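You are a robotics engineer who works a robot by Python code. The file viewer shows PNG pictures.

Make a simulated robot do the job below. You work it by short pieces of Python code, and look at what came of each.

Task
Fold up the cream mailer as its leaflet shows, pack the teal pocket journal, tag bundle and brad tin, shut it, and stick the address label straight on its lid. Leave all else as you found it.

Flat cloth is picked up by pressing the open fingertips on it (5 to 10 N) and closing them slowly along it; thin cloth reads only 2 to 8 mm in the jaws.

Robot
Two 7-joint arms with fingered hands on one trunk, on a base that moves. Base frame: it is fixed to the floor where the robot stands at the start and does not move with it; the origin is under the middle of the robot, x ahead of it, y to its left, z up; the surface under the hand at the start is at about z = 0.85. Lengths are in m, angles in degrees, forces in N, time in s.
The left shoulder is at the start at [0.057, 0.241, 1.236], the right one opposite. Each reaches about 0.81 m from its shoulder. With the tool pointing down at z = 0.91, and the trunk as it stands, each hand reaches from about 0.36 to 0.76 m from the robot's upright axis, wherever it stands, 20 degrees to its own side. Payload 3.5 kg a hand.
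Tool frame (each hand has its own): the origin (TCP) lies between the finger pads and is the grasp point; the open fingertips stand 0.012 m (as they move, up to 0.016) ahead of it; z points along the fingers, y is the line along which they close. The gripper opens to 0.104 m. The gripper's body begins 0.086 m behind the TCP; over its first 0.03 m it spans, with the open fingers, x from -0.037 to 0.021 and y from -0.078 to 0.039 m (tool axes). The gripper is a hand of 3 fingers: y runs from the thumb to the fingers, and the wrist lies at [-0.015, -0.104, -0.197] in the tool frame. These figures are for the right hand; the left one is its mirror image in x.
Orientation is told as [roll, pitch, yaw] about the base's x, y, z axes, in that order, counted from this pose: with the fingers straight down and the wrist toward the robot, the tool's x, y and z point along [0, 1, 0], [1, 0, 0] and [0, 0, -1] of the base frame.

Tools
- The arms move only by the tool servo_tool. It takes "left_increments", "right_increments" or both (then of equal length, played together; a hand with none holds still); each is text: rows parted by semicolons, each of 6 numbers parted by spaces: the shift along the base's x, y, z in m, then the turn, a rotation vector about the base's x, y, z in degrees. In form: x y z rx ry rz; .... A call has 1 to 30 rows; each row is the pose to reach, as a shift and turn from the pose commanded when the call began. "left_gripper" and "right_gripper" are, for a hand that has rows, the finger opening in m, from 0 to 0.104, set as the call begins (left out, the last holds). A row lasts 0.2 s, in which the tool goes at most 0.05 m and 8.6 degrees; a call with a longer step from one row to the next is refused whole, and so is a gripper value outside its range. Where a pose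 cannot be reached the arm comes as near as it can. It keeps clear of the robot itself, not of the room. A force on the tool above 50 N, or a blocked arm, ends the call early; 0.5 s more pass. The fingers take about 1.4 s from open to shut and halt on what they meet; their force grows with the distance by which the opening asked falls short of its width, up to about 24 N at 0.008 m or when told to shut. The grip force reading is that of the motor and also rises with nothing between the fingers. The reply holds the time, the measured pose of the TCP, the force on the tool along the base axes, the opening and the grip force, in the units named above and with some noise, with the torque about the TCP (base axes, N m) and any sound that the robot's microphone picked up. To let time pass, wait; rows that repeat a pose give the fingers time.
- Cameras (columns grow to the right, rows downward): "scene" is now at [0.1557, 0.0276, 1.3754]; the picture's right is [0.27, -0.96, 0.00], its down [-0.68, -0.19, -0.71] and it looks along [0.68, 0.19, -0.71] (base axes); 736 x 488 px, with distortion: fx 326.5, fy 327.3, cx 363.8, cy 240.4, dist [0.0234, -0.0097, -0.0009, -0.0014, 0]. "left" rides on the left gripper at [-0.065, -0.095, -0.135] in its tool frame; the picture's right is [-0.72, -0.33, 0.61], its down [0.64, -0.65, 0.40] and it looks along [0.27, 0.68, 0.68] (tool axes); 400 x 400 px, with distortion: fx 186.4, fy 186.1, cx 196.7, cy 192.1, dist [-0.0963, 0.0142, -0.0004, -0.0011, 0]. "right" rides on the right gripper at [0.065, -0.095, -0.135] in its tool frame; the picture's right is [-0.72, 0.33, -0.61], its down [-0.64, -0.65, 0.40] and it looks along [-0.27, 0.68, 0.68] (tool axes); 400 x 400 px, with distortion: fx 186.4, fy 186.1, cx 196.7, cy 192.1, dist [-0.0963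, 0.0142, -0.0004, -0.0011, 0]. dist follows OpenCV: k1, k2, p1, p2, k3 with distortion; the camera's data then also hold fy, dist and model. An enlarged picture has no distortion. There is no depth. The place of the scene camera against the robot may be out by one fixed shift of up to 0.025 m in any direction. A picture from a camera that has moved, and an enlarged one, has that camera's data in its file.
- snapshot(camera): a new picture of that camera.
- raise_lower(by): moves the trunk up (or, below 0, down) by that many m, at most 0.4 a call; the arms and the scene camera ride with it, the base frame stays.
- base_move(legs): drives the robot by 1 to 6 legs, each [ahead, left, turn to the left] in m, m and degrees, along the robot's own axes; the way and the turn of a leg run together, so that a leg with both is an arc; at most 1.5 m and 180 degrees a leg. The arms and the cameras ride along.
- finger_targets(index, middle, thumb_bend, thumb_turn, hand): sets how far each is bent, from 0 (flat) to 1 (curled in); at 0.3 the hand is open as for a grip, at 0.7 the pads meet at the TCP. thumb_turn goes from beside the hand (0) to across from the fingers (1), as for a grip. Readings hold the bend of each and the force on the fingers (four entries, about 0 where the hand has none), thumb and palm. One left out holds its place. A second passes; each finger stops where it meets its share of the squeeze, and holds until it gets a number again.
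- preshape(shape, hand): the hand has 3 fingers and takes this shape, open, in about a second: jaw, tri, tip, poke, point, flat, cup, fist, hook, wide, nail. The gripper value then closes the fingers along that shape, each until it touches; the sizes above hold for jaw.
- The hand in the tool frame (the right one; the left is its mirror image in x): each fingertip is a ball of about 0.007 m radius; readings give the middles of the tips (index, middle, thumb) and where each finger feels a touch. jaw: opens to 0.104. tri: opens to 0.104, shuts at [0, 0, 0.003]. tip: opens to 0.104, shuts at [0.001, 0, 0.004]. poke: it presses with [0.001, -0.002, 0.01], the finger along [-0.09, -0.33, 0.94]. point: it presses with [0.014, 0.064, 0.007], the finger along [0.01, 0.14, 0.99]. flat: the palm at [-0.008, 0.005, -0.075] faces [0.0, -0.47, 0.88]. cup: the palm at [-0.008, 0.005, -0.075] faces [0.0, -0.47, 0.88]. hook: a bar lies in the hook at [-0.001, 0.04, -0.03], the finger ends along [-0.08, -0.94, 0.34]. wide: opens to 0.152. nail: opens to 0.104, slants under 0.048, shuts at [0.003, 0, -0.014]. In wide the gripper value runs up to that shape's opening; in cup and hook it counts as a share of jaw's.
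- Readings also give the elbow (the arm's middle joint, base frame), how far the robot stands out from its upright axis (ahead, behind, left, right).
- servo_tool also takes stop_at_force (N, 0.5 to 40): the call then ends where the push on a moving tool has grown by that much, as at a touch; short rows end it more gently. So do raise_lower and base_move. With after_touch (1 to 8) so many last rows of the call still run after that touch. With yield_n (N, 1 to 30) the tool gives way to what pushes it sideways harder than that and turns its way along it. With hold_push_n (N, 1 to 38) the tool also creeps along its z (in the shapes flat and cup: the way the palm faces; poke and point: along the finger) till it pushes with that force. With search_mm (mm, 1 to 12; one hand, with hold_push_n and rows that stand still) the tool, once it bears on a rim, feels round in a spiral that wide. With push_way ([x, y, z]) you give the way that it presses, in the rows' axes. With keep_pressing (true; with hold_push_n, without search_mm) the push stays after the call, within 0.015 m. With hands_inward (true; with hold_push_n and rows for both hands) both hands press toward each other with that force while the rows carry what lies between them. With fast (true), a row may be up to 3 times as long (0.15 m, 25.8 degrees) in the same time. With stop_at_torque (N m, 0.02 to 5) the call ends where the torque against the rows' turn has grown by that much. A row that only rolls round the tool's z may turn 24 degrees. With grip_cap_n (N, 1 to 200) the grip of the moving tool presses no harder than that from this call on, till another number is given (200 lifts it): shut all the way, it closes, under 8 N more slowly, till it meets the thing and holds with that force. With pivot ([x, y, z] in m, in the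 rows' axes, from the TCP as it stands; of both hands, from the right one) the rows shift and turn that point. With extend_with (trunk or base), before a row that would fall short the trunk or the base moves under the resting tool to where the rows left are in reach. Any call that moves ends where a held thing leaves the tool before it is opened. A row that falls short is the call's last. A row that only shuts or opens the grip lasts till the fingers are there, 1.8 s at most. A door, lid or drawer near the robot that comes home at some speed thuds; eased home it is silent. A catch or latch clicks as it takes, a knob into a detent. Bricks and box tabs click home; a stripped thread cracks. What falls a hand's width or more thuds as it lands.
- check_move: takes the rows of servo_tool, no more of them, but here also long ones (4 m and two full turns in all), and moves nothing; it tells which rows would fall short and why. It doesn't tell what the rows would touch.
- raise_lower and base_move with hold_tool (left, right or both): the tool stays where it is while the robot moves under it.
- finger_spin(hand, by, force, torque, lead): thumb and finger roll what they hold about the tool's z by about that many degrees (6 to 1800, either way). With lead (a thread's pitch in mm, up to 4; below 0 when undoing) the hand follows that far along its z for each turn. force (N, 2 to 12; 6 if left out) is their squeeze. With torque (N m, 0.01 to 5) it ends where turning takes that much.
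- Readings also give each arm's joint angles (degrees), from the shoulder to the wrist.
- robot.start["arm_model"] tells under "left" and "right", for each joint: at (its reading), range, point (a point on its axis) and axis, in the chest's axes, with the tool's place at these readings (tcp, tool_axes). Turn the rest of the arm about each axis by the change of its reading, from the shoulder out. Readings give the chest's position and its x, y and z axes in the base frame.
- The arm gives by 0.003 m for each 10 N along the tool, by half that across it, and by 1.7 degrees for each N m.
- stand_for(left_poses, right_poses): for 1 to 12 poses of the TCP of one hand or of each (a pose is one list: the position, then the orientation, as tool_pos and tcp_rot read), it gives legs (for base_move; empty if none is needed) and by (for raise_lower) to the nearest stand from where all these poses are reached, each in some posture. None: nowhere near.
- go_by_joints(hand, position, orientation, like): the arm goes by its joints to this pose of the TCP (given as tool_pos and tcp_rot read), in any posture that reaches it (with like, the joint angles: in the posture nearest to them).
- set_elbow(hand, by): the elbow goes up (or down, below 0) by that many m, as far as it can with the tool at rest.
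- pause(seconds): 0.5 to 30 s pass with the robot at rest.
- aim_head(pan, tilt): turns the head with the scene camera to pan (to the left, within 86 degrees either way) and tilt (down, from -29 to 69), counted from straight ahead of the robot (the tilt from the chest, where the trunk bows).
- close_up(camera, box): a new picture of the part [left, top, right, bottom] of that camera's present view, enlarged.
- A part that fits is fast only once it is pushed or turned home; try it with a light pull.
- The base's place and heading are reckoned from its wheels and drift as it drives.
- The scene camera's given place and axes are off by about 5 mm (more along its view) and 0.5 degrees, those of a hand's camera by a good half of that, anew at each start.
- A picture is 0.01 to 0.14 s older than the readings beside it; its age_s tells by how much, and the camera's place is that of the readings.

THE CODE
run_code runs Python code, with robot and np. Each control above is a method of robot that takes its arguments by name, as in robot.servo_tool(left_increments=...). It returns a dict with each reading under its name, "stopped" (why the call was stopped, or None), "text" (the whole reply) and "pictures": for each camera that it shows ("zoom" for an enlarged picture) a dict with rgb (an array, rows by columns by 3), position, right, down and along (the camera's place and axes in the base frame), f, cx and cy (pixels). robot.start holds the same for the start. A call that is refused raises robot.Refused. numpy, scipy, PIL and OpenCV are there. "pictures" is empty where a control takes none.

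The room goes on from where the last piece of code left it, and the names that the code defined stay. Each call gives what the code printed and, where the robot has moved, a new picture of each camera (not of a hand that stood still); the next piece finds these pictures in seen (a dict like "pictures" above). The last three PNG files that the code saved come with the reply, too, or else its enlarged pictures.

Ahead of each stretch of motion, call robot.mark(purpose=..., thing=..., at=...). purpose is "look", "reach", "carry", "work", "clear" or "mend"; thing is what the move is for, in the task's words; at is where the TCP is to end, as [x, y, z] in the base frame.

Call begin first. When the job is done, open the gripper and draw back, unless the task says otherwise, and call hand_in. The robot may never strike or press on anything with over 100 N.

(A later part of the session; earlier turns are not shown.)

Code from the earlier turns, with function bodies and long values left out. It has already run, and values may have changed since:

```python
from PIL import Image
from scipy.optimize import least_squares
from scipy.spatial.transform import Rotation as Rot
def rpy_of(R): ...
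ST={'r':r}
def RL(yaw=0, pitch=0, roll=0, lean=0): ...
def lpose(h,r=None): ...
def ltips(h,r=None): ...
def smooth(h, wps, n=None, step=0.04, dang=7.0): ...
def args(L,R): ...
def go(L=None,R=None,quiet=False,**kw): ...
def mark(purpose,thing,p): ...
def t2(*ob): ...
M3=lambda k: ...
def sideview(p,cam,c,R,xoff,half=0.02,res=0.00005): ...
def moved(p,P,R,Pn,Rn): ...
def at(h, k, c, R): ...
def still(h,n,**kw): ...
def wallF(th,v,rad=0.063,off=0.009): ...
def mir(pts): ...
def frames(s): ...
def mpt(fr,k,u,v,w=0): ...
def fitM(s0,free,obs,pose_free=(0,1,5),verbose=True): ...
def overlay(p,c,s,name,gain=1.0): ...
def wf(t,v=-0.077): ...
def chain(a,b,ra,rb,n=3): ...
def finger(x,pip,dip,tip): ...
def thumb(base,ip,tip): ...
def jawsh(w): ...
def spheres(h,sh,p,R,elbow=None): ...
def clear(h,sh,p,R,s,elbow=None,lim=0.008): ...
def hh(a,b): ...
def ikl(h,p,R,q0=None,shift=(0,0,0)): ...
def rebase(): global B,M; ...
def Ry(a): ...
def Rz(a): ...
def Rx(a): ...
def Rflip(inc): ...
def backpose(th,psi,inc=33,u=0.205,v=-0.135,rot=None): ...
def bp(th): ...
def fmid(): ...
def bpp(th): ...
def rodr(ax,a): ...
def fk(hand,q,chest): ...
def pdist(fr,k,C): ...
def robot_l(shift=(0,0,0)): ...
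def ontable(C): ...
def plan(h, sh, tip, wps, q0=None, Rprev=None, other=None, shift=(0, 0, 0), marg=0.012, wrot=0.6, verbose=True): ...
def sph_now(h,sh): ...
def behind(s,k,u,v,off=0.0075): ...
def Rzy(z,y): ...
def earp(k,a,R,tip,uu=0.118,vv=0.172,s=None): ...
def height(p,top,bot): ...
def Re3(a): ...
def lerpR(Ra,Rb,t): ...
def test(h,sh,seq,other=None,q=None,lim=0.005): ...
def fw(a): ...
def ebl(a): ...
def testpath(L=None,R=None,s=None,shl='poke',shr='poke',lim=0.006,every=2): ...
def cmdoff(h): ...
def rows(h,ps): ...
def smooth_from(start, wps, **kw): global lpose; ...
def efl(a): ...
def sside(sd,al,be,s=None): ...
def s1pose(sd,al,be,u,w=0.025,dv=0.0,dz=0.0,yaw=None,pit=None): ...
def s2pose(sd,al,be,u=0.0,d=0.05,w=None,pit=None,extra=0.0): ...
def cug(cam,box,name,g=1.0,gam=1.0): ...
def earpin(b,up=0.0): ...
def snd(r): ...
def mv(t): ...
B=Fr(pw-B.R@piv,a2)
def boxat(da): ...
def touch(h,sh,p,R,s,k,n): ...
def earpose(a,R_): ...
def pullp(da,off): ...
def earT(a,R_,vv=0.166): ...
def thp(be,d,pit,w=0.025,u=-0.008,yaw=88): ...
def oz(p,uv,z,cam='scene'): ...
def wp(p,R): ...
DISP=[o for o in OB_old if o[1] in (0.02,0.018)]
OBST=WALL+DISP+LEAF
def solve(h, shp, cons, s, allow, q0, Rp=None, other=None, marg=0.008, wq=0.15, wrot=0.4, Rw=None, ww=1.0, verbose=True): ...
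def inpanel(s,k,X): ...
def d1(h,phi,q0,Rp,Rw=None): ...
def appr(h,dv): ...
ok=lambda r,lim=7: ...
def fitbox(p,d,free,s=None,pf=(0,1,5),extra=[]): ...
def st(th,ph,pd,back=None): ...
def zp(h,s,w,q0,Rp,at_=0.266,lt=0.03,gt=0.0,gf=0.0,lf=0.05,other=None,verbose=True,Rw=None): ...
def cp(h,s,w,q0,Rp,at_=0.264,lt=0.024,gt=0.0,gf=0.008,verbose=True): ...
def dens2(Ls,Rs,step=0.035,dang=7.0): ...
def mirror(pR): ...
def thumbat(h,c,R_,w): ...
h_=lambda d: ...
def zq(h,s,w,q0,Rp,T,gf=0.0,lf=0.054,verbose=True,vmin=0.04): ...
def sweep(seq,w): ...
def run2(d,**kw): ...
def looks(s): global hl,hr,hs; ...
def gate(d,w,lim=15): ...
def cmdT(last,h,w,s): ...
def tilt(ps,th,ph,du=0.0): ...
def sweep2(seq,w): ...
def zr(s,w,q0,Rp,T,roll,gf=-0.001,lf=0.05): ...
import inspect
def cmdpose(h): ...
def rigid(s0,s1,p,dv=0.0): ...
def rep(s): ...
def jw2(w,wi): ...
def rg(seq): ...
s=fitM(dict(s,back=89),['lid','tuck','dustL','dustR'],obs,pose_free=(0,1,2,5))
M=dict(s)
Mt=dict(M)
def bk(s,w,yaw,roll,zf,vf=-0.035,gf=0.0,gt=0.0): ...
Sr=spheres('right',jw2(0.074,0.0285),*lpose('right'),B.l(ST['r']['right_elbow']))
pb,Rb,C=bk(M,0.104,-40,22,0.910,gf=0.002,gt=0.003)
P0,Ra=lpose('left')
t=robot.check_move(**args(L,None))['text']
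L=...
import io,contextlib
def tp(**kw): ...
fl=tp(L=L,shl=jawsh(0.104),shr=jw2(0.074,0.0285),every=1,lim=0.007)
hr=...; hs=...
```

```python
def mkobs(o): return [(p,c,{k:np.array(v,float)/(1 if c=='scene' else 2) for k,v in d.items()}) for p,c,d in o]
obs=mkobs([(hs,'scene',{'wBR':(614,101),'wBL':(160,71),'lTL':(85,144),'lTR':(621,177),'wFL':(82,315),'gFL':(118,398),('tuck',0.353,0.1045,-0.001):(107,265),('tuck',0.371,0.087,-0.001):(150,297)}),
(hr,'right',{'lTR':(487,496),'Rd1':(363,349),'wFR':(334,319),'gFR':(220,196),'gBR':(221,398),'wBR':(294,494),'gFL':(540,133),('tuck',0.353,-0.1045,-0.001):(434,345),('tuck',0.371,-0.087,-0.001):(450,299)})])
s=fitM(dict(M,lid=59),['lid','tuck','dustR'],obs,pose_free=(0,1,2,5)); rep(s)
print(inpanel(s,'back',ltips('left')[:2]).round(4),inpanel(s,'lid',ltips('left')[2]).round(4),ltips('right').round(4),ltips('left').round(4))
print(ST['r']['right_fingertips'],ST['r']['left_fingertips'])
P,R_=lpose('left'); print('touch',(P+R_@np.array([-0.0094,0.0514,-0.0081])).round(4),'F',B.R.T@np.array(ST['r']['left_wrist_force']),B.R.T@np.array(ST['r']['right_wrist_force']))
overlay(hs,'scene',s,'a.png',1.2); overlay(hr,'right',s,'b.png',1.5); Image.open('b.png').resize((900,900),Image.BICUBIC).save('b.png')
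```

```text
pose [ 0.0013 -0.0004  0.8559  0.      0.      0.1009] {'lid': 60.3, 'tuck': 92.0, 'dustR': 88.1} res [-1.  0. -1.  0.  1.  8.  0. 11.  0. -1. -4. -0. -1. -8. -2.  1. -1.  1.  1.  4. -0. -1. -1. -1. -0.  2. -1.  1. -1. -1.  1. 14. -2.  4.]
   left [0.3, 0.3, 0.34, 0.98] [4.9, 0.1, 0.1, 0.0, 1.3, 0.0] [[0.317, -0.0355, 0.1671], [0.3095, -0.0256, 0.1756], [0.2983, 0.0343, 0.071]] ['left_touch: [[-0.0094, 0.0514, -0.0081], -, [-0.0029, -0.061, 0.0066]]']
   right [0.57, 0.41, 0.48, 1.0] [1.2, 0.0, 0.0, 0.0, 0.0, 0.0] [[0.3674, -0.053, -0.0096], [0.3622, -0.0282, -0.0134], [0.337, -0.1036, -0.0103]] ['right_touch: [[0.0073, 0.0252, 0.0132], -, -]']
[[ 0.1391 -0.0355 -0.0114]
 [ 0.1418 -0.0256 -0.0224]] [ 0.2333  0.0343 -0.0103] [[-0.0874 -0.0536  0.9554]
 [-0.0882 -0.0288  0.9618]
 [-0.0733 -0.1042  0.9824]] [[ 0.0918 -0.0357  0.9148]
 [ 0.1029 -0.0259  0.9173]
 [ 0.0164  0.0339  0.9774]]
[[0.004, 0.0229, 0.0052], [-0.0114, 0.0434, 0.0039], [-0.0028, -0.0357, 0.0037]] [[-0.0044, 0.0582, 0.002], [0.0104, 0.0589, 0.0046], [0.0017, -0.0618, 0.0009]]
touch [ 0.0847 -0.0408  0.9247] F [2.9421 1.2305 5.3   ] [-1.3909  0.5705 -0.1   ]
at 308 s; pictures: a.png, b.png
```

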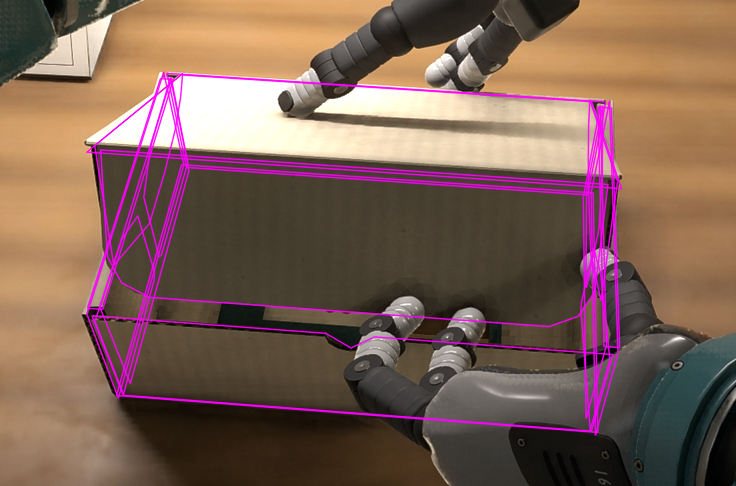

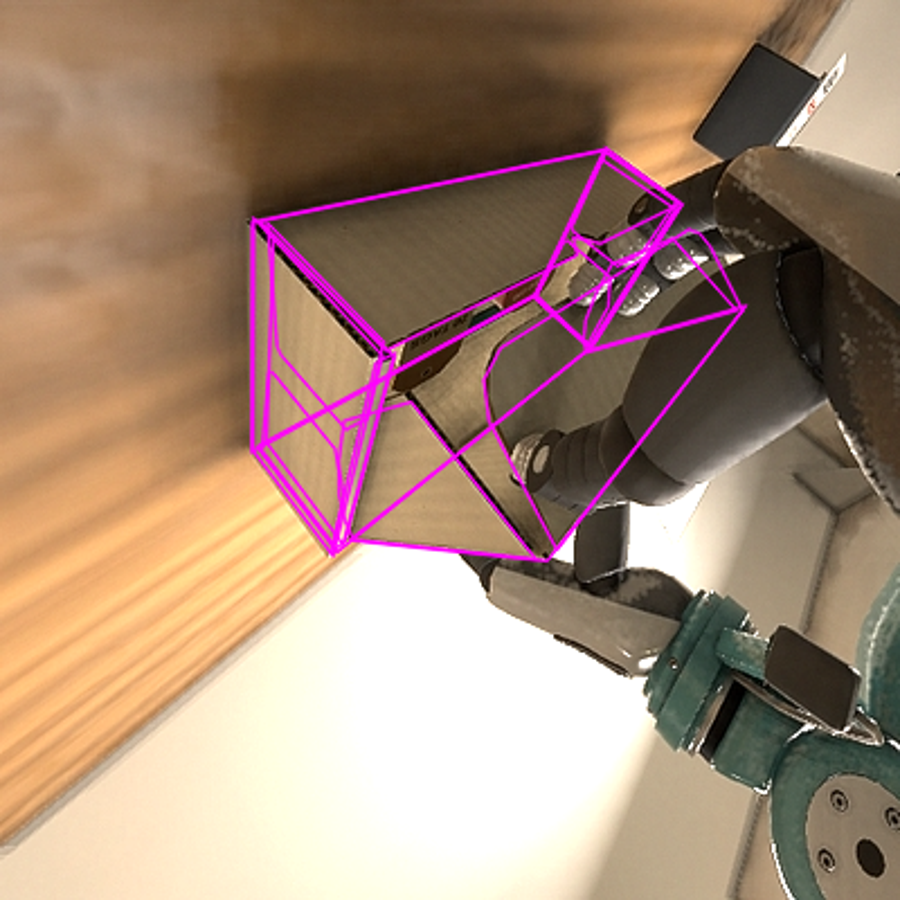

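```python
M=dict(M,lid=59.7,tuck=91.0); M['pose']=np.array([0.001,0,0.8535,0,0,0.0]); Mt=dict(M); e0=mpt(frames(Mt),'base',-0.08,0,-0.002); th0=M['lid']+M['back']-90
cL=cmdpose('left'); cR=lpose('right'); hinge=np.array([0.0835,0,0.9255]); iR=np.array([0.004,0.0229,0.0052])
def Lrot(th):
    Q=Rot.from_euler('y',-(th-th0),degrees=True).as_matrix(); return Q@(cL[0]-hinge)+hinge,Q@cL[1]
def Rpush(th,ph,lf,dro,dyaw,gap=0.0):
    s_=tilt(0,th,ph); f=mpt(frames(s_),'tuck',0.305+lf,-0.051,-0.009-gap)
    R_=Rot.from_euler('z',dyaw,degrees=True).as_matrix()@Rot.from_euler('y',-dro,degrees=True).as_matrix()@cR[1]
    return f-R_@iR,R_
tipsR=np.array(ST['r']['right_fingertips'])
seq=[(60.8,89.5,0.057,0,-2),(62.5,90,0.052,2,-4),(63,95,0.050,5,-6),(63,100,0.049,9,-7),(63,104.5,0.049,12,-7)]
Ls=[Lrot(a+0.5) for a,*_ in seq]; Rs=[Rpush(*x) for x in seq]
for x,(p,R_) in zip(seq,Rs): print(p.round(4),np.round(rpy_of(R_)),inpanel(tilt(0,x[0],x[1]),'tuck',p+tipsR@R_.T).round(4).tolist(),mpt(frames(tilt(0,x[0],x[1])),'tuck',0.371,0,-0.002).round(4))
print(cR[0].round(4),rpy_of(cR[1]),[np.round(rpy_of(x[1])) for x in Ls])
print(robot.check_move(**args(Ls,Rs))['text'][:200])
```

```text
[-0.0864 -0.0706  0.9681] [-65.  21. 102.] [[0.362, -0.051, -0.009], [0.3564, -0.0261, -0.0121], [0.3324, -0.102, -0.0116]] [-0.0859  0.      0.9433]
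[-0.0857 -0.0706  0.9672] [-67.  21.  99.] [[0.357, -0.051, -0.009], [0.351, -0.0261, -0.0113], [0.3282, -0.1023, -0.0132]] [-0.0858  0.      0.9381]
[-0.0827 -0.0705  0.9652] [-71.  22.  96.] [[0.355, -0.051, -0.009], [0.3487, -0.0261, -0.0102], [0.3265, -0.1025, -0.0136]] [-0.0807  0.      0.9341]
[-0.0798 -0.0704  0.964 ] [-75.  23.  94.] [[0.354, -0.051, -0.009], [0.3477, -0.0261, -0.0096], [0.3254, -0.1024, -0.0141]] [-0.0753  0.      0.9321]
[-0.077  -0.0703  0.9624] [-78.  23.  92.] [[0.354, -0.051, -0.009], [0.3479, -0.0261, -0.0094], [0.3249, -0.1022, -0.0134]] [-0.0703  0.      0.9307]
[-0.0857 -0.0732  0.9689] [-65.4    20.6   104.011] [array([ 24.,  28., -39.]), array([ 25.,  26., -38.]), array([ 26.,  26., -38.]), array([ 26.,  26., -38.]), array([ 26.,  26., -38.])]
every row is in reach
left fingertips at the last pose, as now bent (base frame): [[0.748, 0.104, 0.912], [0.757, 0.117, 0.917], [0.652, 0.143, 0.966]]
right fingertips at the last pose, as now bent (
at 308 s; pictures: scene
```

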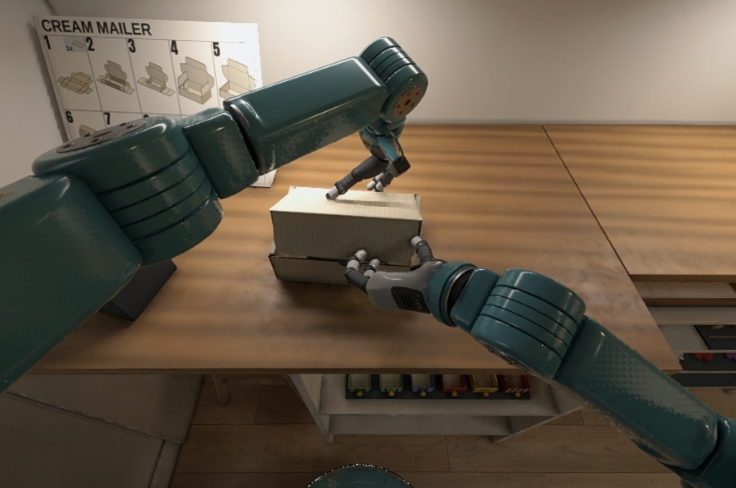

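```python
mark('work','mailer lid tuck flap',Rs[-1][0]); r=go(L=Ls,R=Rs); s=tilt(0,63,104.5); rep(s)
print(inpanel(s,'back',ltips('left')[:2]).round(4),inpanel(s,'lid',ltips('left')[2]).round(4))
hs=cug('scene',[255,165,445,305],'a.png',1.3); hr=cug('right',[0,100,300,400],'c.png',1.7)
```

```text
t 309.4 stopped None []
  left [0.0558 0.0004 0.9435] rpy [ 25.6  26.3 -38.3] F [3.  0.5 3.2] w 0.1005 ff [3.7, 0.0, 0.1, 0.0, 0.9, 0.1] q [ 83.  -4. -84.  54.  52. -81.   3.]
  right [-0.0782 -0.0689  0.9632] rpy [-78.4  22.8  92.6] F [-3.5 -0.5  1.5] w 0.0501 ff [0.0, 3.6, 0.0, 0.0, 0.0, 0.0] q [ 17.  25. -54. 131. -14. -59. -64.]
   left [0.33, 0.3, 0.3, 0.97] [3.7, 0.0, 0.1, 0.0, 0.9, 0.1] [[0.3531, -0.0319, 0.159], [0.3459, -0.0235, 0.1714], [0.3154, 0.0346, 0.0713]] ['left_touch: [[-0.0123, 0.0517, -0.0119], -, [-0.0046, -0.0585, 0.0071]]']
   right [0.54, 0.42, 0.48, 1.0] [0.0, 3.6, 0.0, 0.0, 0.0, 0.0] [[0.3576, -0.0456, -0.0123], [0.3481, -0.024, -0.0121], [0.3245, -0.1008, -0.0146]] ['right_touch: [-, [-0.0066, 0.0441, 0.0117], -]']
[[ 0.1401 -0.0319 -0.0107]
 [ 0.1446 -0.0235 -0.0242]] [ 0.2324  0.0346 -0.009 ]
at 309 s; pictures: scene, right, left, a.png, c.png
```

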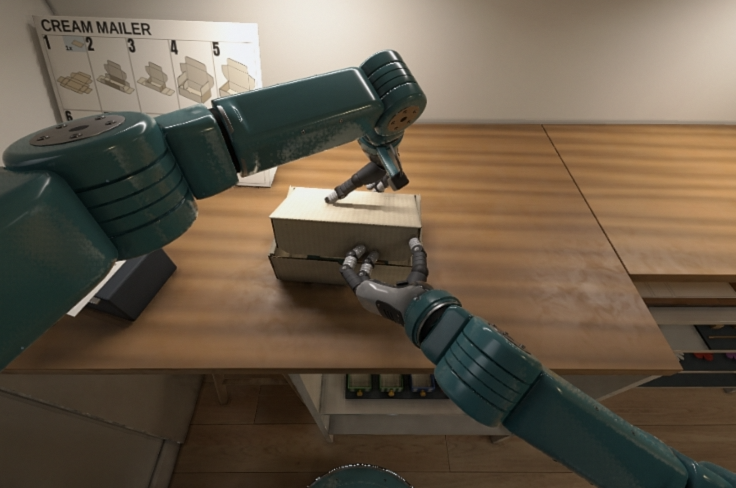

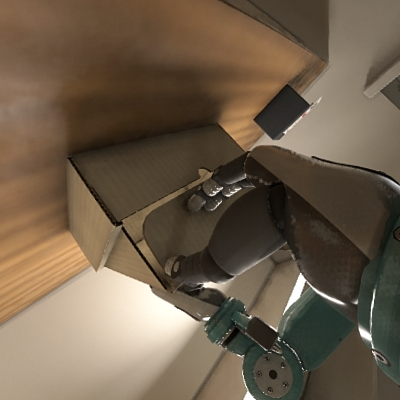

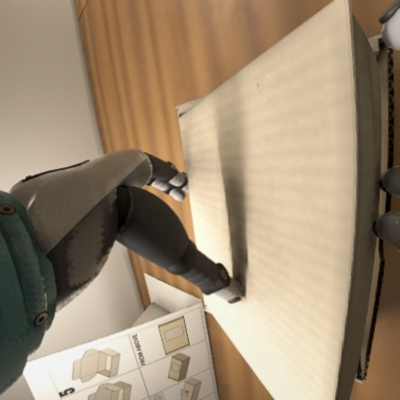

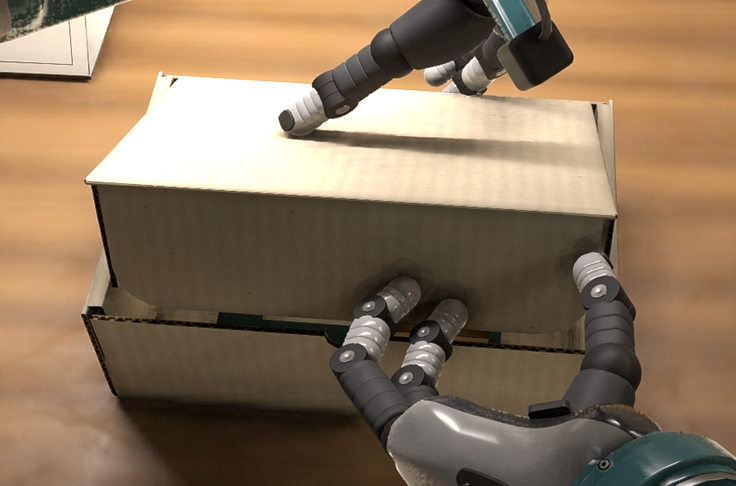

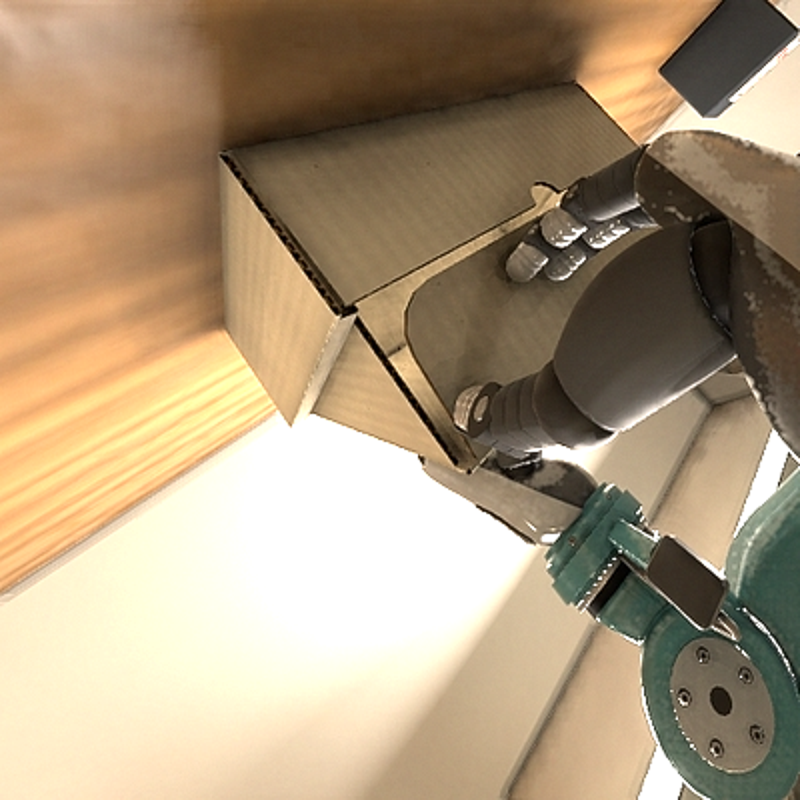

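```python
obs=mkobs([(hs,'scene',{'wBR':(613,101),'wBL':(159,72),'lTL':(85,182),'lTR':(617,217),'wFL':(82,315),'gFL':(118,398),('tuck',0.353,0.1045,-0.002):(118,284),('tuck',0.371,0.087,-0.002):(156,307)}),
(hr,'right',{'lTR':(468,473),'wFR':(340,316),'gFR':(220,153),'gBR':(224,327),'wBR':(291,426),'gFL':(578,83),('tuck',0.353,-0.1045,-0.002):(408,335),('tuck',0.371,-0.087,-0.002):(418,289)})])
s=fitM(dict(M,lid=64,tuck=101),['lid','tuck'],obs,pose_free=(0,1,2,5)); rep(s); fr=frames(s)
print(mpt(fr,'tuck',0.371,0,-0.002).round(4),mpt(fr,'front',-0.1508,0.05,0).round(4),ltips('right').round(4))
hl=cug('left',[300,20,400,400],'b.png',1.5)
```

```text
pose [ 0.0007 -0.0005  0.856   0.      0.      0.272 ] {'lid': 65.2, 'tuck': 101.3} res [ -0.  -1.  -1.  -0.   3.   0.   1.   1.  -0.  -0.  -4.   1.  -3. -11.   3.   0.  -2.  -2.  -0.  -0.  -1.  -0.  -0.   2.  -0.   1.  -1.  -2.   1.
   6.   2.  -3.]
   left [0.33, 0.3, 0.3, 0.97] [3.7, 0.0, 0.1, 0.0, 0.9, 0.1] [[0.3467, -0.0318, 0.162], [0.3391, -0.0235, 0.1741], [0.3121, 0.0351, 0.0733]] ['left_touch: [[-0.0123, 0.0517, -0.0119], -, [-0.0046, -0.0585, 0.0071]]']
   right [0.54, 0.42, 0.48, 1.0] [0.0, 3.6, 0.0, 0.0, 0.0, 0.0] [[0.3574, -0.0447, -0.0091], [0.3479, -0.0231, -0.0092], [0.3244, -0.1, -0.0129]] ['right_touch: [-, [-0.0066, 0.0441, 0.0117], -]']
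[-0.0742 -0.0009  0.9311] [-0.0794  0.0491  0.9268] [[-0.0774 -0.0456  0.946 ]
 [-0.0753 -0.024   0.9552]
 [-0.0726 -0.1008  0.9789]]
at 309 s; pictures: b.png
```

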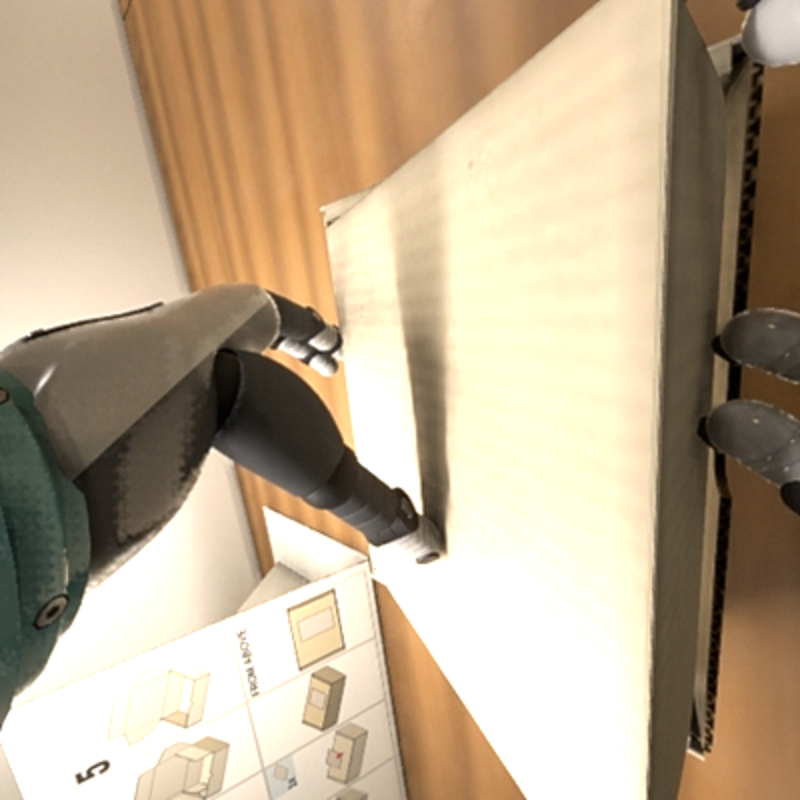

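```python
cR2=cmdpose('right'); mR=np.array([-0.0114,0.0447,0.0045]); m0=cR2[0]+cR2[1]@mR
def Rfollow(th,ph,z):
    fr=frames(tilt(0,th,ph)); a=mpt(fr,'tuck',0.33,0,-0.009); b=mpt(fr,'tuck',0.36,0,-0.009); f=a+(b-a)*(z-a[2])/(b[2]-a[2]); return np.array([f[0],m0[1],z])
f0=Rfollow(64,101.3,0.955); print(m0.round(4),f0.round(4))
seq=[(65.5,102,0.952),(68,101.5,0.949),(70.5,99.5,0.949),(73,96,0.951)]
L1=[Lrot(a) for a,*_ in seq]; R1=[(cR2[0]+Rfollow(*x)-f0,cR2[1]) for x in seq]; print([x[0].round(4) for x in R1])
L2=[Lrot(a) for a in (76,80,84,87,89,90.5)]
Rend=(np.array([-0.135,-0.15,0.985]),RL(85,15,-62))
R2=smooth_from(R1[-1],[(R1[-1][0]+[-0.025,-0.01,0.004],R1[-1][1]),Rend],n=6)
print(len(R2)); R2=R2[:6]
ok=gate(dict(L=L1+L2,R=R1+R2),0.09,10); print(robot.check_move(**args(L1+L2,R1+R2))['text'][:160])
print([clear('left',jawsh(0.104),*x,tilt(0,90,92),None,0.004) for x in L2[-1:]],L2[-1][0].round(3),rpy_of(L2[-1][1]))
if ok:
    mark('work','mailer lid',L1[-1][0]); r=go(L=L1,R=R1); rep(tilt(0,73,96))
    hs=cug('scene',[255,165,445,305],'a.png',1.3); hr=cug('right',[0,100,300,400],'c.png',1.7)
```

```text
[-0.0718 -0.0242  0.9553] [-0.0744 -0.0242  0.955 ]
[array([-0.0764, -0.0697,  0.9601]), array([-0.077 , -0.0697,  0.9571]), array([-0.078 , -0.0697,  0.9571]), array([-0.079 , -0.0697,  0.9591])]
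6
obst 201 hands 0 table 55 [ 75.   6. -91.  82.  19. -81.  30.] [ 35.  38. -71. 144. -11. -82. -27.]
right hand would fall short: row 8, 9, 10 (row 8: joint 4 at its end (1 is at the shoulder); short by 0.019 m and 5.0 degrees; the last pose is in reach with th
[{'lid': (-7, 17)}] [ 0.05  -0.002  0.925] [ 42.0602   4.0715 -33.8308]
at 309 s; pictures: scene
```

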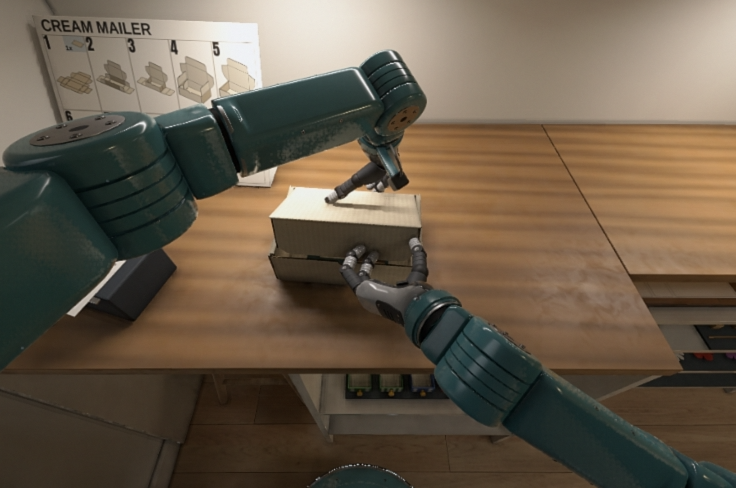

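```python
tL_=np.array([0.0,-0.0595,0.003]); cL_=np.array([-0.006,0.052,-0.010])
def Lrot2(th,dr):
    p,R_=Lrot(th); a=p+R_@tL_; b=p+R_@cL_; ax=(b-a)/np.linalg.norm(b-a); Q=Rot.from_rotvec(ax*np.radians(dr)).as_matrix(); return Q@(p-a)+a,Q@R_
print(rpy_of(Lrot2(73,5)[1]),rpy_of(Lrot2(73,-5)[1]))
sg=-1 if rpy_of(Lrot2(73,5)[1])[0]>rpy_of(Lrot2(73,0)[1])[0] else 1
L1=[Lrot2(a,sg*0.8*(a-63.5)) for a,*_ in seq]; L2=[Lrot2(a,sg*0.8*(a-63.5)) for a in (76,80,84,87,89,90.5)]
Rend=(np.array([-0.11,-0.20,0.985]),RL(105,18,-58))
R2=smooth_from(R1[-1],[(R1[-1][0]+[-0.02,-0.015,0.004],RL(96,22,-74)),Rend],n=6); print(len(R2))
for a,b in zip(L1+L2,R1+R2): print(a[0].round(3),np.round(rpy_of(a[1])),b[0].round(3),hh(spheres('left',jawsh(0.104),*a),spheres('right',jw2(0.07,0.0285),*b)),clear('right',jw2(0.07,0.0285),*b,tilt(0,90,90),None,0.008))
print(robot.check_move(**args(L1+L2,R1+R2))['text'][:160]); gate(dict(L=L1+L2,R=R1+R2),0.09,10)
```

```text
[ 36.9601  17.9273 -35.4959] [ 26.8077  18.9901 -36.233 ]
6
[ 0.053 -0.002  0.939] [ 25.  25. -38.] [-0.076 -0.07   0.96 ] (74, (24, 16)) {}
[ 0.052 -0.002  0.938] [ 25.  23. -37.] [-0.077 -0.07   0.957] (75, (24, 15)) {'front': (8, 5), 'lid': (7, 5), 'tuck': (7, 5)}
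[ 0.052 -0.002  0.936] [ 25.  21. -37.] [-0.078 -0.07   0.957] (73, (24, 15)) {'front': (8, 5), 'lid': (7, 5), 'tuck': (7, 5)}
[ 0.051 -0.002  0.935] [ 24.  19. -36.] [-0.079 -0.07   0.959] (70, (24, 15)) {}
[ 0.051 -0.002  0.933] [ 24.  17. -36.] [-0.095 -0.091  0.964] (77, (24, 11)) {}
[ 0.05  -0.002  0.93 ] [ 23.  14. -36.] [-0.102 -0.118  0.969] (69, (24, 10)) {}
[ 0.05  -0.003  0.928] [ 22.  11. -35.] [-0.105 -0.145  0.975] (69, (24, 9)) {}
[ 0.05  -0.003  0.926] [ 21.   9. -35.] [-0.107 -0.173  0.98 ] (80, (24, 9)) {}
[ 0.05  -0.003  0.925] [ 21.   7. -35.] [-0.109 -0.19   0.983] (91, (24, 9)) {}
[ 0.05  -0.003  0.924] [ 20.   6. -35.] [-0.11  -0.2    0.985] (98, (24, 9)) {}
right hand would fall short: row 7, 8, 9, 10 (row 7: joint 4 at its end (1 is at the shoulder); short by 0.007 m and 1.0 degrees; the last pose is in reach with
obst 197 hands 68 table 55 [ 78.  11. -85.  79.  41. -69.  26.] [  93.   71. -117.  144.   15.  -34.  -21.]
at 309 s; pictures: scene
```

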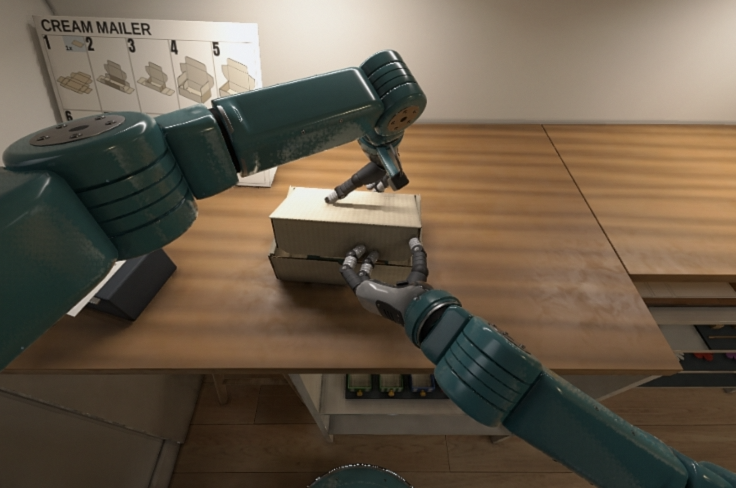

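```python
mark('work','mailer lid',L1[-1][0]); r=run2(dict(L=L1,R=R1)); rep(tilt(0,73,96)); print(inpanel(tilt(0,73,96),'lid',ltips('left')[2]))
hs=cug('scene',[255,165,445,305],'a.png',1.3); hr=cug('right',[0,100,300,400],'b.png',1.7); hd=cug('scene',[20,215,190,335],'c.png',1.5)
```

```text
4 every row is in reach
t 310.7 stopped None []
  left [ 0.0526 -0.0018  0.9378] rpy [ 24.5  19.5 -36.6] F [ 7.4 -1.6  7.1] w 0.1051 ff [6.3, 0.0, 0.0, 0.1, 6.8, 0.0] q [ 81.   2. -83.  65.  48. -79.  12.]
  right [-0.0795 -0.0708  0.9591] rpy [-78.1  23.1  92.6] F [-5.2  0.8 -1.3] w 0.0487 ff [0.0, 4.8, 0.0, 0.0, 0.0, 0.0] q [ 16.  25. -54. 131. -14. -58. -63.]
   left [0.36, 0.3, 0.38, 0.99] [6.3, 0.0, 0.0, 0.1, 6.8, 0.0] [[0.3305, -0.0305, 0.1588], [0.3238, -0.0258, 0.1749], [0.3014, 0.0333, 0.0745]] ['left_touch: [[-0.0088, 0.045, -0.0062], -, [-0.0016, -0.0661, 0.0076]]']
   right [0.55, 0.4, 0.48, 1.0] [0.0, 4.8, 0.0, 0.0, 0.0, 0.0] [[0.3347, -0.0488, -0.0076], [0.3279, -0.0252, -0.0084], [0.3021, -0.1027, -0.0105]] ['right_touch: [-, [-0.0147, 0.0458, 0.0112], -]']
[ 0.2303  0.0333 -0.0124]
at 311 s; pictures: scene, right, left, a.png, b.png, c.png
```

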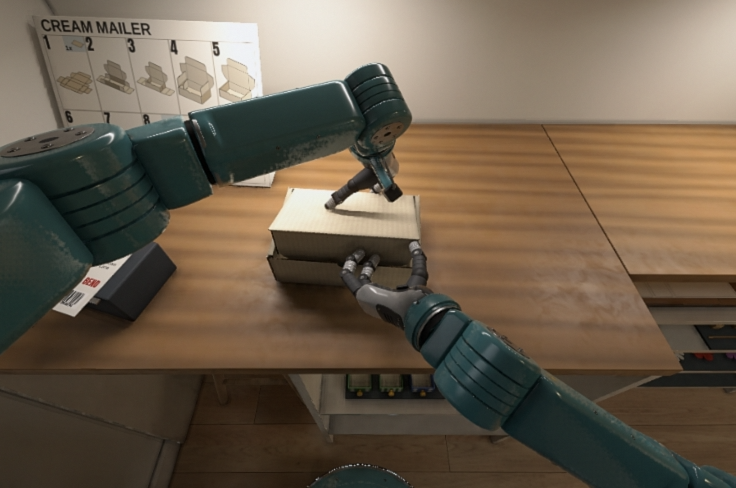

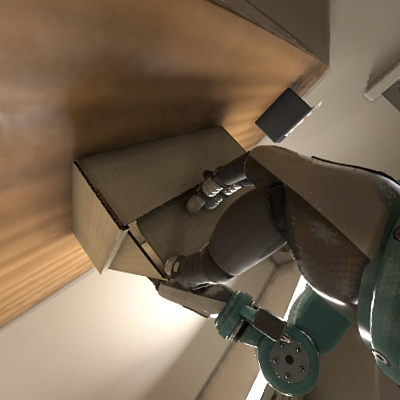

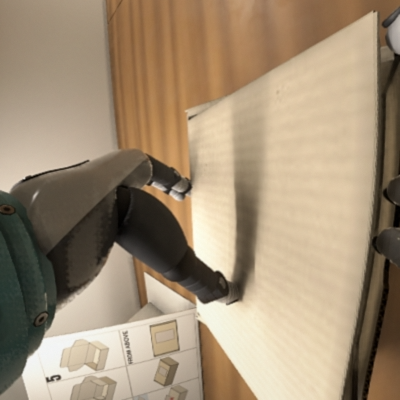

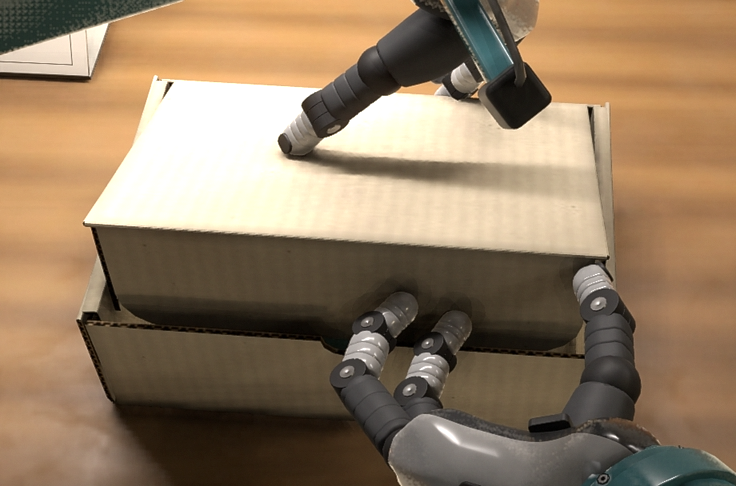

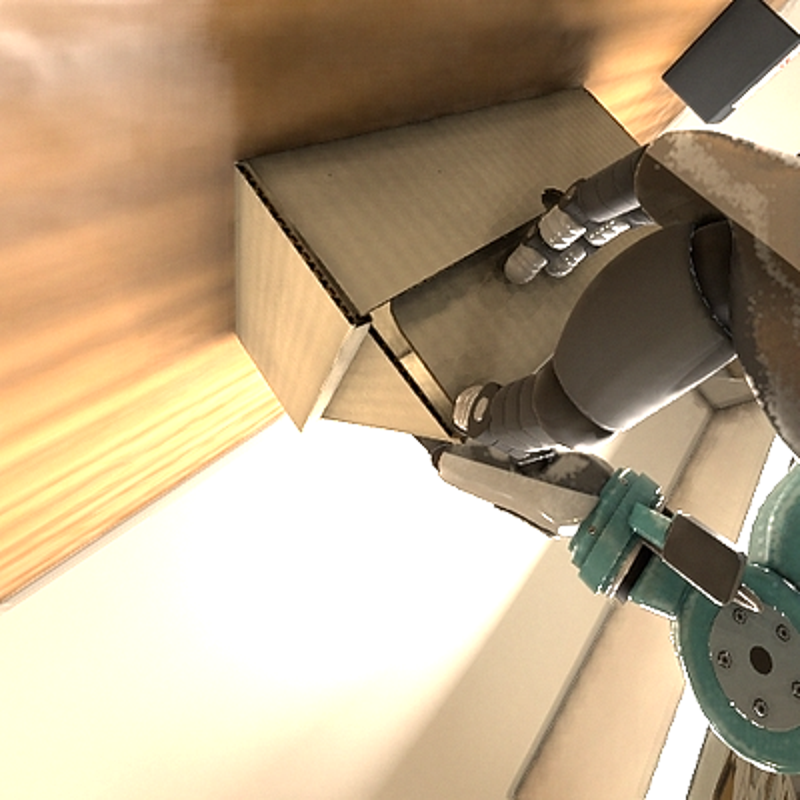

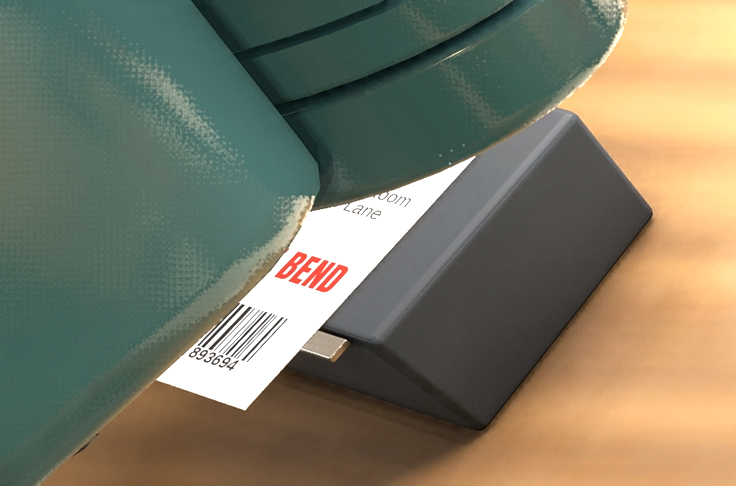

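```python
L2=[Lrot2(a,sg*0.8*(a-63.5)) for a in (74.5,77.5,81,84.5,87.5,90,91.5,92.5)]
L2=[(p+[0.001*min(i+1,2),0,0],R_) for i,(p,R_) in enumerate(L2)]
P0,Ra=lpose('right')
R2=smooth('right',[(P0+[-0.02,-0.008,0.006],RL(92,22,-70)),([-0.09,-0.15,0.985],RL(80,14,-48)),([-0.03,-0.22,1.0],RL(60,5,-25))],step=0.04,dang=8); print(len(R2))
while len(L2)<len(R2): L2.append(L2[-1])
while len(R2)<len(L2): R2.append(R2[-1])
ths=[74.5,77.5,81,84.5,87.5,90,90,90,90,90,90,90,90]
for a,b,th in zip(L2,R2,ths): print(a[0].round(3),b[0].round(3),hh(spheres('left',jawsh(0.104),*a),spheres('right',jw2(0.07,0.0285),*b)),clear('right',jw2(0.07,0.0285),*b,tilt(0,th-3,92,-0.003),None,0.008))
print(robot.check_move(**args(L2,R2))['text'][:200]); gate(dict(L=L2,R=R2),0.09,10)
```

```text
10
[ 0.052 -0.002  0.934] [-0.094 -0.081  0.965] (74, (24, 16)) {'tuck': (7, 11)}
[ 0.053 -0.002  0.932] [-0.097 -0.097  0.97 ] (65, (24, 9)) {}
[ 0.052 -0.002  0.93 ] [-0.094 -0.116  0.976] (46, (24, 8)) {}
[ 0.052 -0.003  0.928] [-0.092 -0.136  0.981] (32, (24, 7)) {}
[ 0.052 -0.003  0.926] [-0.085 -0.154  0.986] (29, (24, 7)) {}
[ 0.052 -0.003  0.924] [-0.072 -0.171  0.989] (39, (24, 7)) {}
[ 0.052 -0.003  0.923] [-0.058 -0.187  0.993] (57, (24, 0)) {}
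[ 0.052 -0.003  0.922] [-0.044 -0.204  0.996] (78, (24, 0)) {}
[ 0.052 -0.003  0.922] [-0.035 -0.214  0.999] (94, (24, 0)) {}
[ 0.052 -0.003  0.922] [-0.03 -0.22  1.  ] (103, (24, 0)) {}
every row is in reach
left fingertips at the last pose, as now bent (base frame): [[0.747, 0.105, 0.912], [0.761, 0.116, 0.917], [0.645, 0.143, 0.928]]
right fingertips at the last pose, as now bent (
obst 190 hands 26 table 55 [ 76.  12. -84.  80.  39. -68.  26.] [ 76.  56. -76. 127.  50. -67.   9.]
at 311 s; pictures: scene
```

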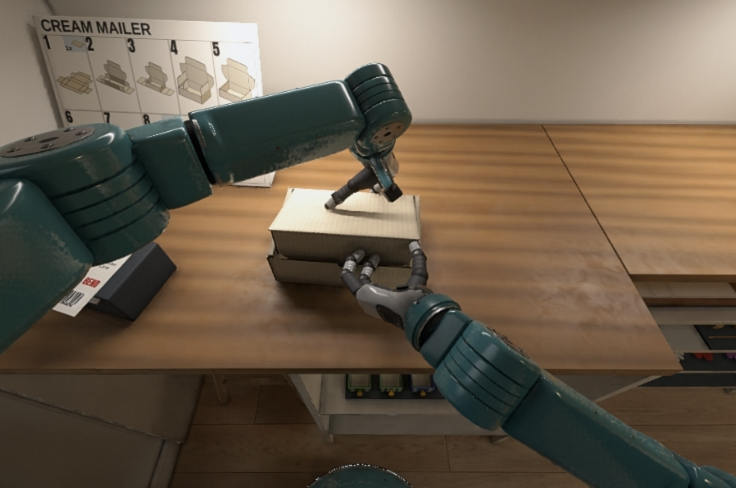

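```python
mark('work','mailer lid',L2[-1][0]); r=go(L=L2,R=R2); print(ltips('left').round(4),r['left_finger forces'],[l for l in r['text'].split('\n') if 'sound' in l or 'touch' in l])
hs=cug('scene',[255,165,445,305],'a.png',1.0); hr=cug('right',[0,0,400,400],'b.png',1.3); hl=cug('left',[100,0,400,400],'c.png',1.1)
```

```text
t 313.9 stopped None []
  left [ 0.0502 -0.0047  0.9263] rpy [ 19.7   5.7 -35.2] F [-2.5 -2.3  8.9] w 0.1088 ff [0.0, 0.1, 0.1, 0.0, 9.5, 0.0] q [ 75.  11. -81.  80.  39. -70.  24.]
  right [-0.0296 -0.2199  0.9996] rpy [-25.2   5.3  59.6] F [-0.3  0.6 -0.3] w 0.0487 ff [0.0, 0.0, 0.1, 0.1, 0.1, 0.0] q [  30.   13.  -11.  126.   25. -106.  -37.]
[[ 0.0953 -0.0424  0.9156]
 [ 0.1045 -0.0292  0.9196]
 [ 0.0039  0.0281  0.9303]] [0.0, 0.1, 0.1, 0.0, 9.5, 0.0] ['left_touch: [-, -, [-0.0045, -0.0634, 0.0079]]']
at 314 s; pictures: scene, right, left, a.png, b.png, c.png
```

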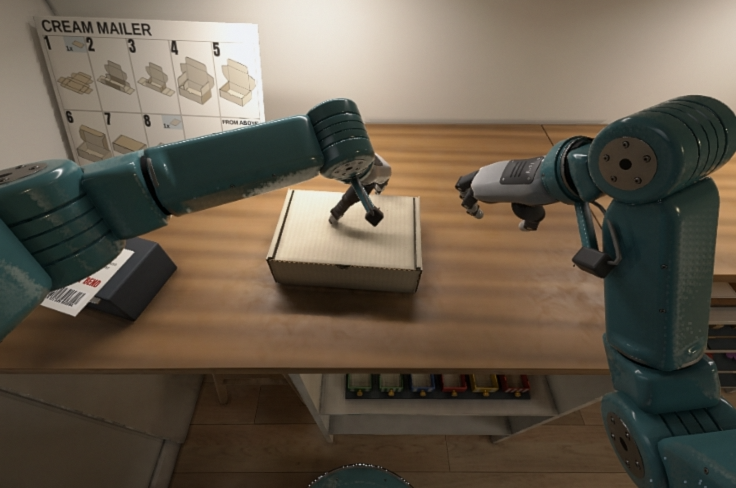

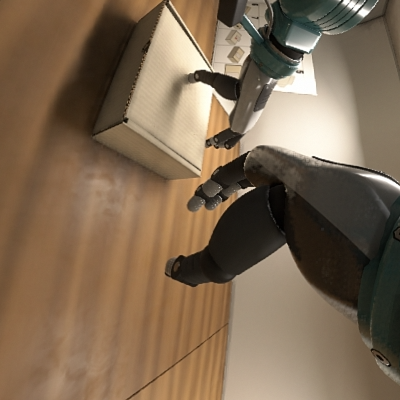

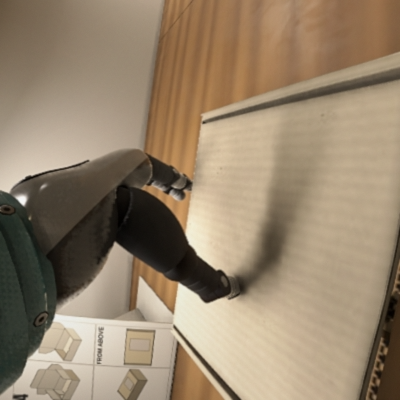

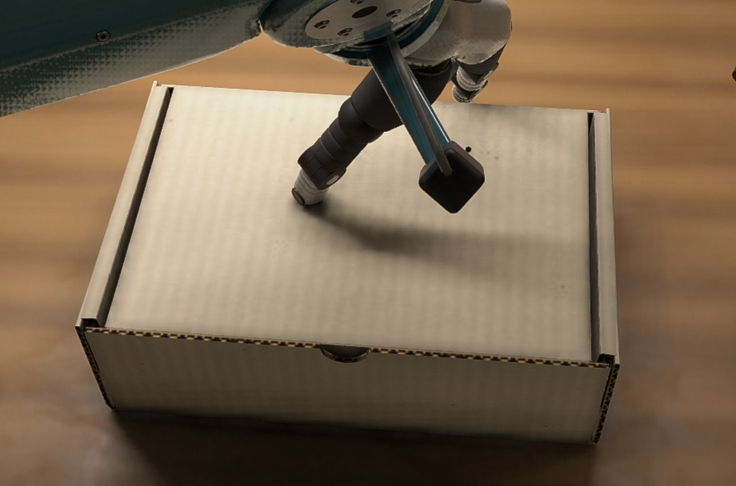

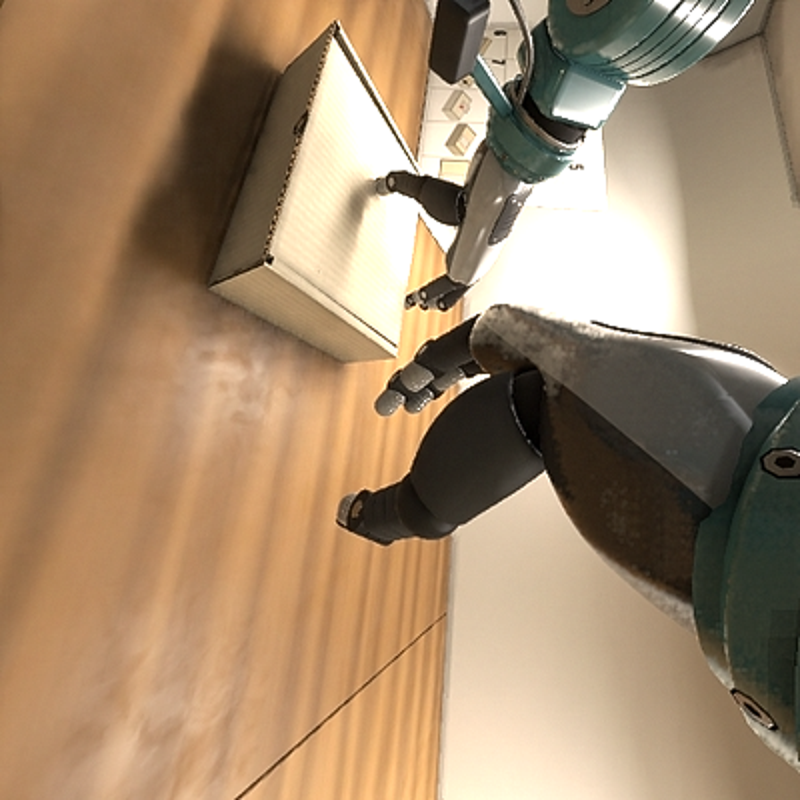

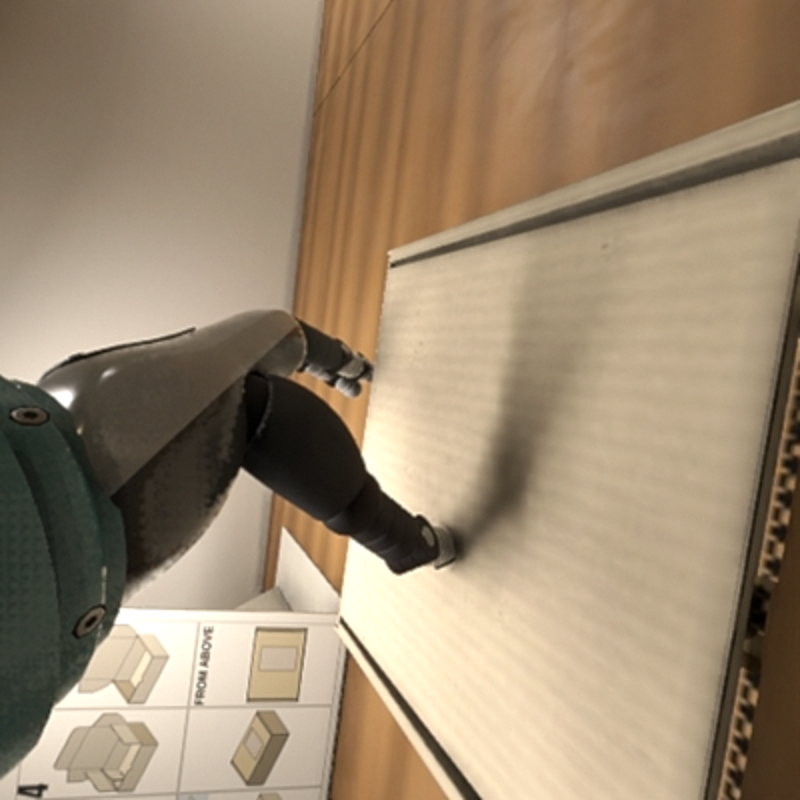

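```python
print(DISP); print(B.l(np.array(DISP)) if not isinstance(DISP,dict) else ''); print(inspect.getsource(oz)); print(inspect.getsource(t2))
hd=cug('scene',[25,225,185,331],'a.png',1.3); hr=cug('right',[190,0,290,60],'b.png',1.6)
print([ (np.round(B.l(o[0]),3).tolist(),o[1]) for o in OBST][:60], len(OBST))
```

```text
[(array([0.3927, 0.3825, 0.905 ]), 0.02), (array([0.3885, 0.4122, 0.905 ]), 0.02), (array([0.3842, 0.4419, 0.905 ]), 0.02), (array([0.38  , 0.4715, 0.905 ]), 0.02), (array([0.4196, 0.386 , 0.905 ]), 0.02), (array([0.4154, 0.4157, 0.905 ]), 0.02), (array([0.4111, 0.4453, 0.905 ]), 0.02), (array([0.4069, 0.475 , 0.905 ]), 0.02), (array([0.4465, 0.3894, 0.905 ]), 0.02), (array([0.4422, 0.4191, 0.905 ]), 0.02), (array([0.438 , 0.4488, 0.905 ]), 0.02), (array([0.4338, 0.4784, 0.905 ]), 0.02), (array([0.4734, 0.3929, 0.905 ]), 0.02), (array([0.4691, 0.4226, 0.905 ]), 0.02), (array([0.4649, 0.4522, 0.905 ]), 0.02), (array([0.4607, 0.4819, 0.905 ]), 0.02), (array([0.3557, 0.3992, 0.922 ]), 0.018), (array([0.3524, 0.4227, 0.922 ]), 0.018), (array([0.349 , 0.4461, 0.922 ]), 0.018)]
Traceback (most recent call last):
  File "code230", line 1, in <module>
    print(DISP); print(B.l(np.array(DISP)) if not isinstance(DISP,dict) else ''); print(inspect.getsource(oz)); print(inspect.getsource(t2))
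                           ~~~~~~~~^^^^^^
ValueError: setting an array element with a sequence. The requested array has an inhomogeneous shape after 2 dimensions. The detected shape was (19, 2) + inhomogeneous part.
at 314 s; pictures: none, as the robot has not moved
```

```python
hr_old=hr
hd=cug('scene',[25,225,185,331],'a.png',1.1); hr2=cug('right',[190,0,290,60],'b.png',1.6)
print([ (np.round(B.l(o[0]),3).tolist(),o[1]) for o in OBST][::4], len(OBST), B.a)
```

```text
[([-0.702, 0.855, 0.8], 0.3), ([-0.603, 0.864, 0.95], 0.3), ([-0.503, 0.873, 1.1], 0.3), ([-0.304, 0.89, 0.8], 0.3), ([-0.204, 0.898, 0.95], 0.3), ([-0.104, 0.907, 1.1], 0.3), ([0.095, 0.924, 0.8], 0.3), ([-0.153, 0.371, 0.905], 0.02), ([-0.126, 0.366, 0.905], 0.02), ([-0.1, 0.361, 0.905], 0.02), ([-0.073, 0.356, 0.905], 0.02), ([-0.184, 0.393, 0.922], 0.018), ([0.191, 0.248, 0.92], 0.03), ([0.209, 0.249, 1.04], 0.03), ([0.186, 0.278, 0.89], 0.03), ([0.204, 0.279, 1.01], 0.03), ([0.18, 0.308, 0.86], 0.03), ([0.198, 0.309, 0.98], 0.03), ([0.216, 0.31, 1.1], 0.03), ([0.193, 0.338, 0.95], 0.03), ([0.211, 0.339, 1.07], 0.03), ([0.187, 0.368, 0.92], 0.03), ([0.205, 0.369, 1.04], 0.03), ([0.182, 0.398, 0.89], 0.03), ([0.2, 0.399, 1.01], 0.03), ([0.176, 0.428, 0.86], 0.03), ([0.194, 0.429, 0.98], 0.03), ([0.212, 0.43, 1.1], 0.03), ([0.188, 0.458, 0.95], 0.03), ([0.206, 0.459, 1.07], 0.03), ([0.183, 0.488, 0.92], 0.03), ([0.201, 0.489, 1.04], 0.03), ([0.177, 0.518, 0.89], 0.03), ([0.195, 0.519, 1.01], 0.03), ([0.172, 0.547, 0.86], 0.03), ([0.19, 0.549, 0.98], 0.03), ([0.208, 0.55, 1.1], 0.03), ([0.184, 0.578, 0.95], 0.03), ([0.202, 0.579, 1.07], 0.03)] 154 18.488953994807893
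at 314 s; pictures: a.png, b.png
```

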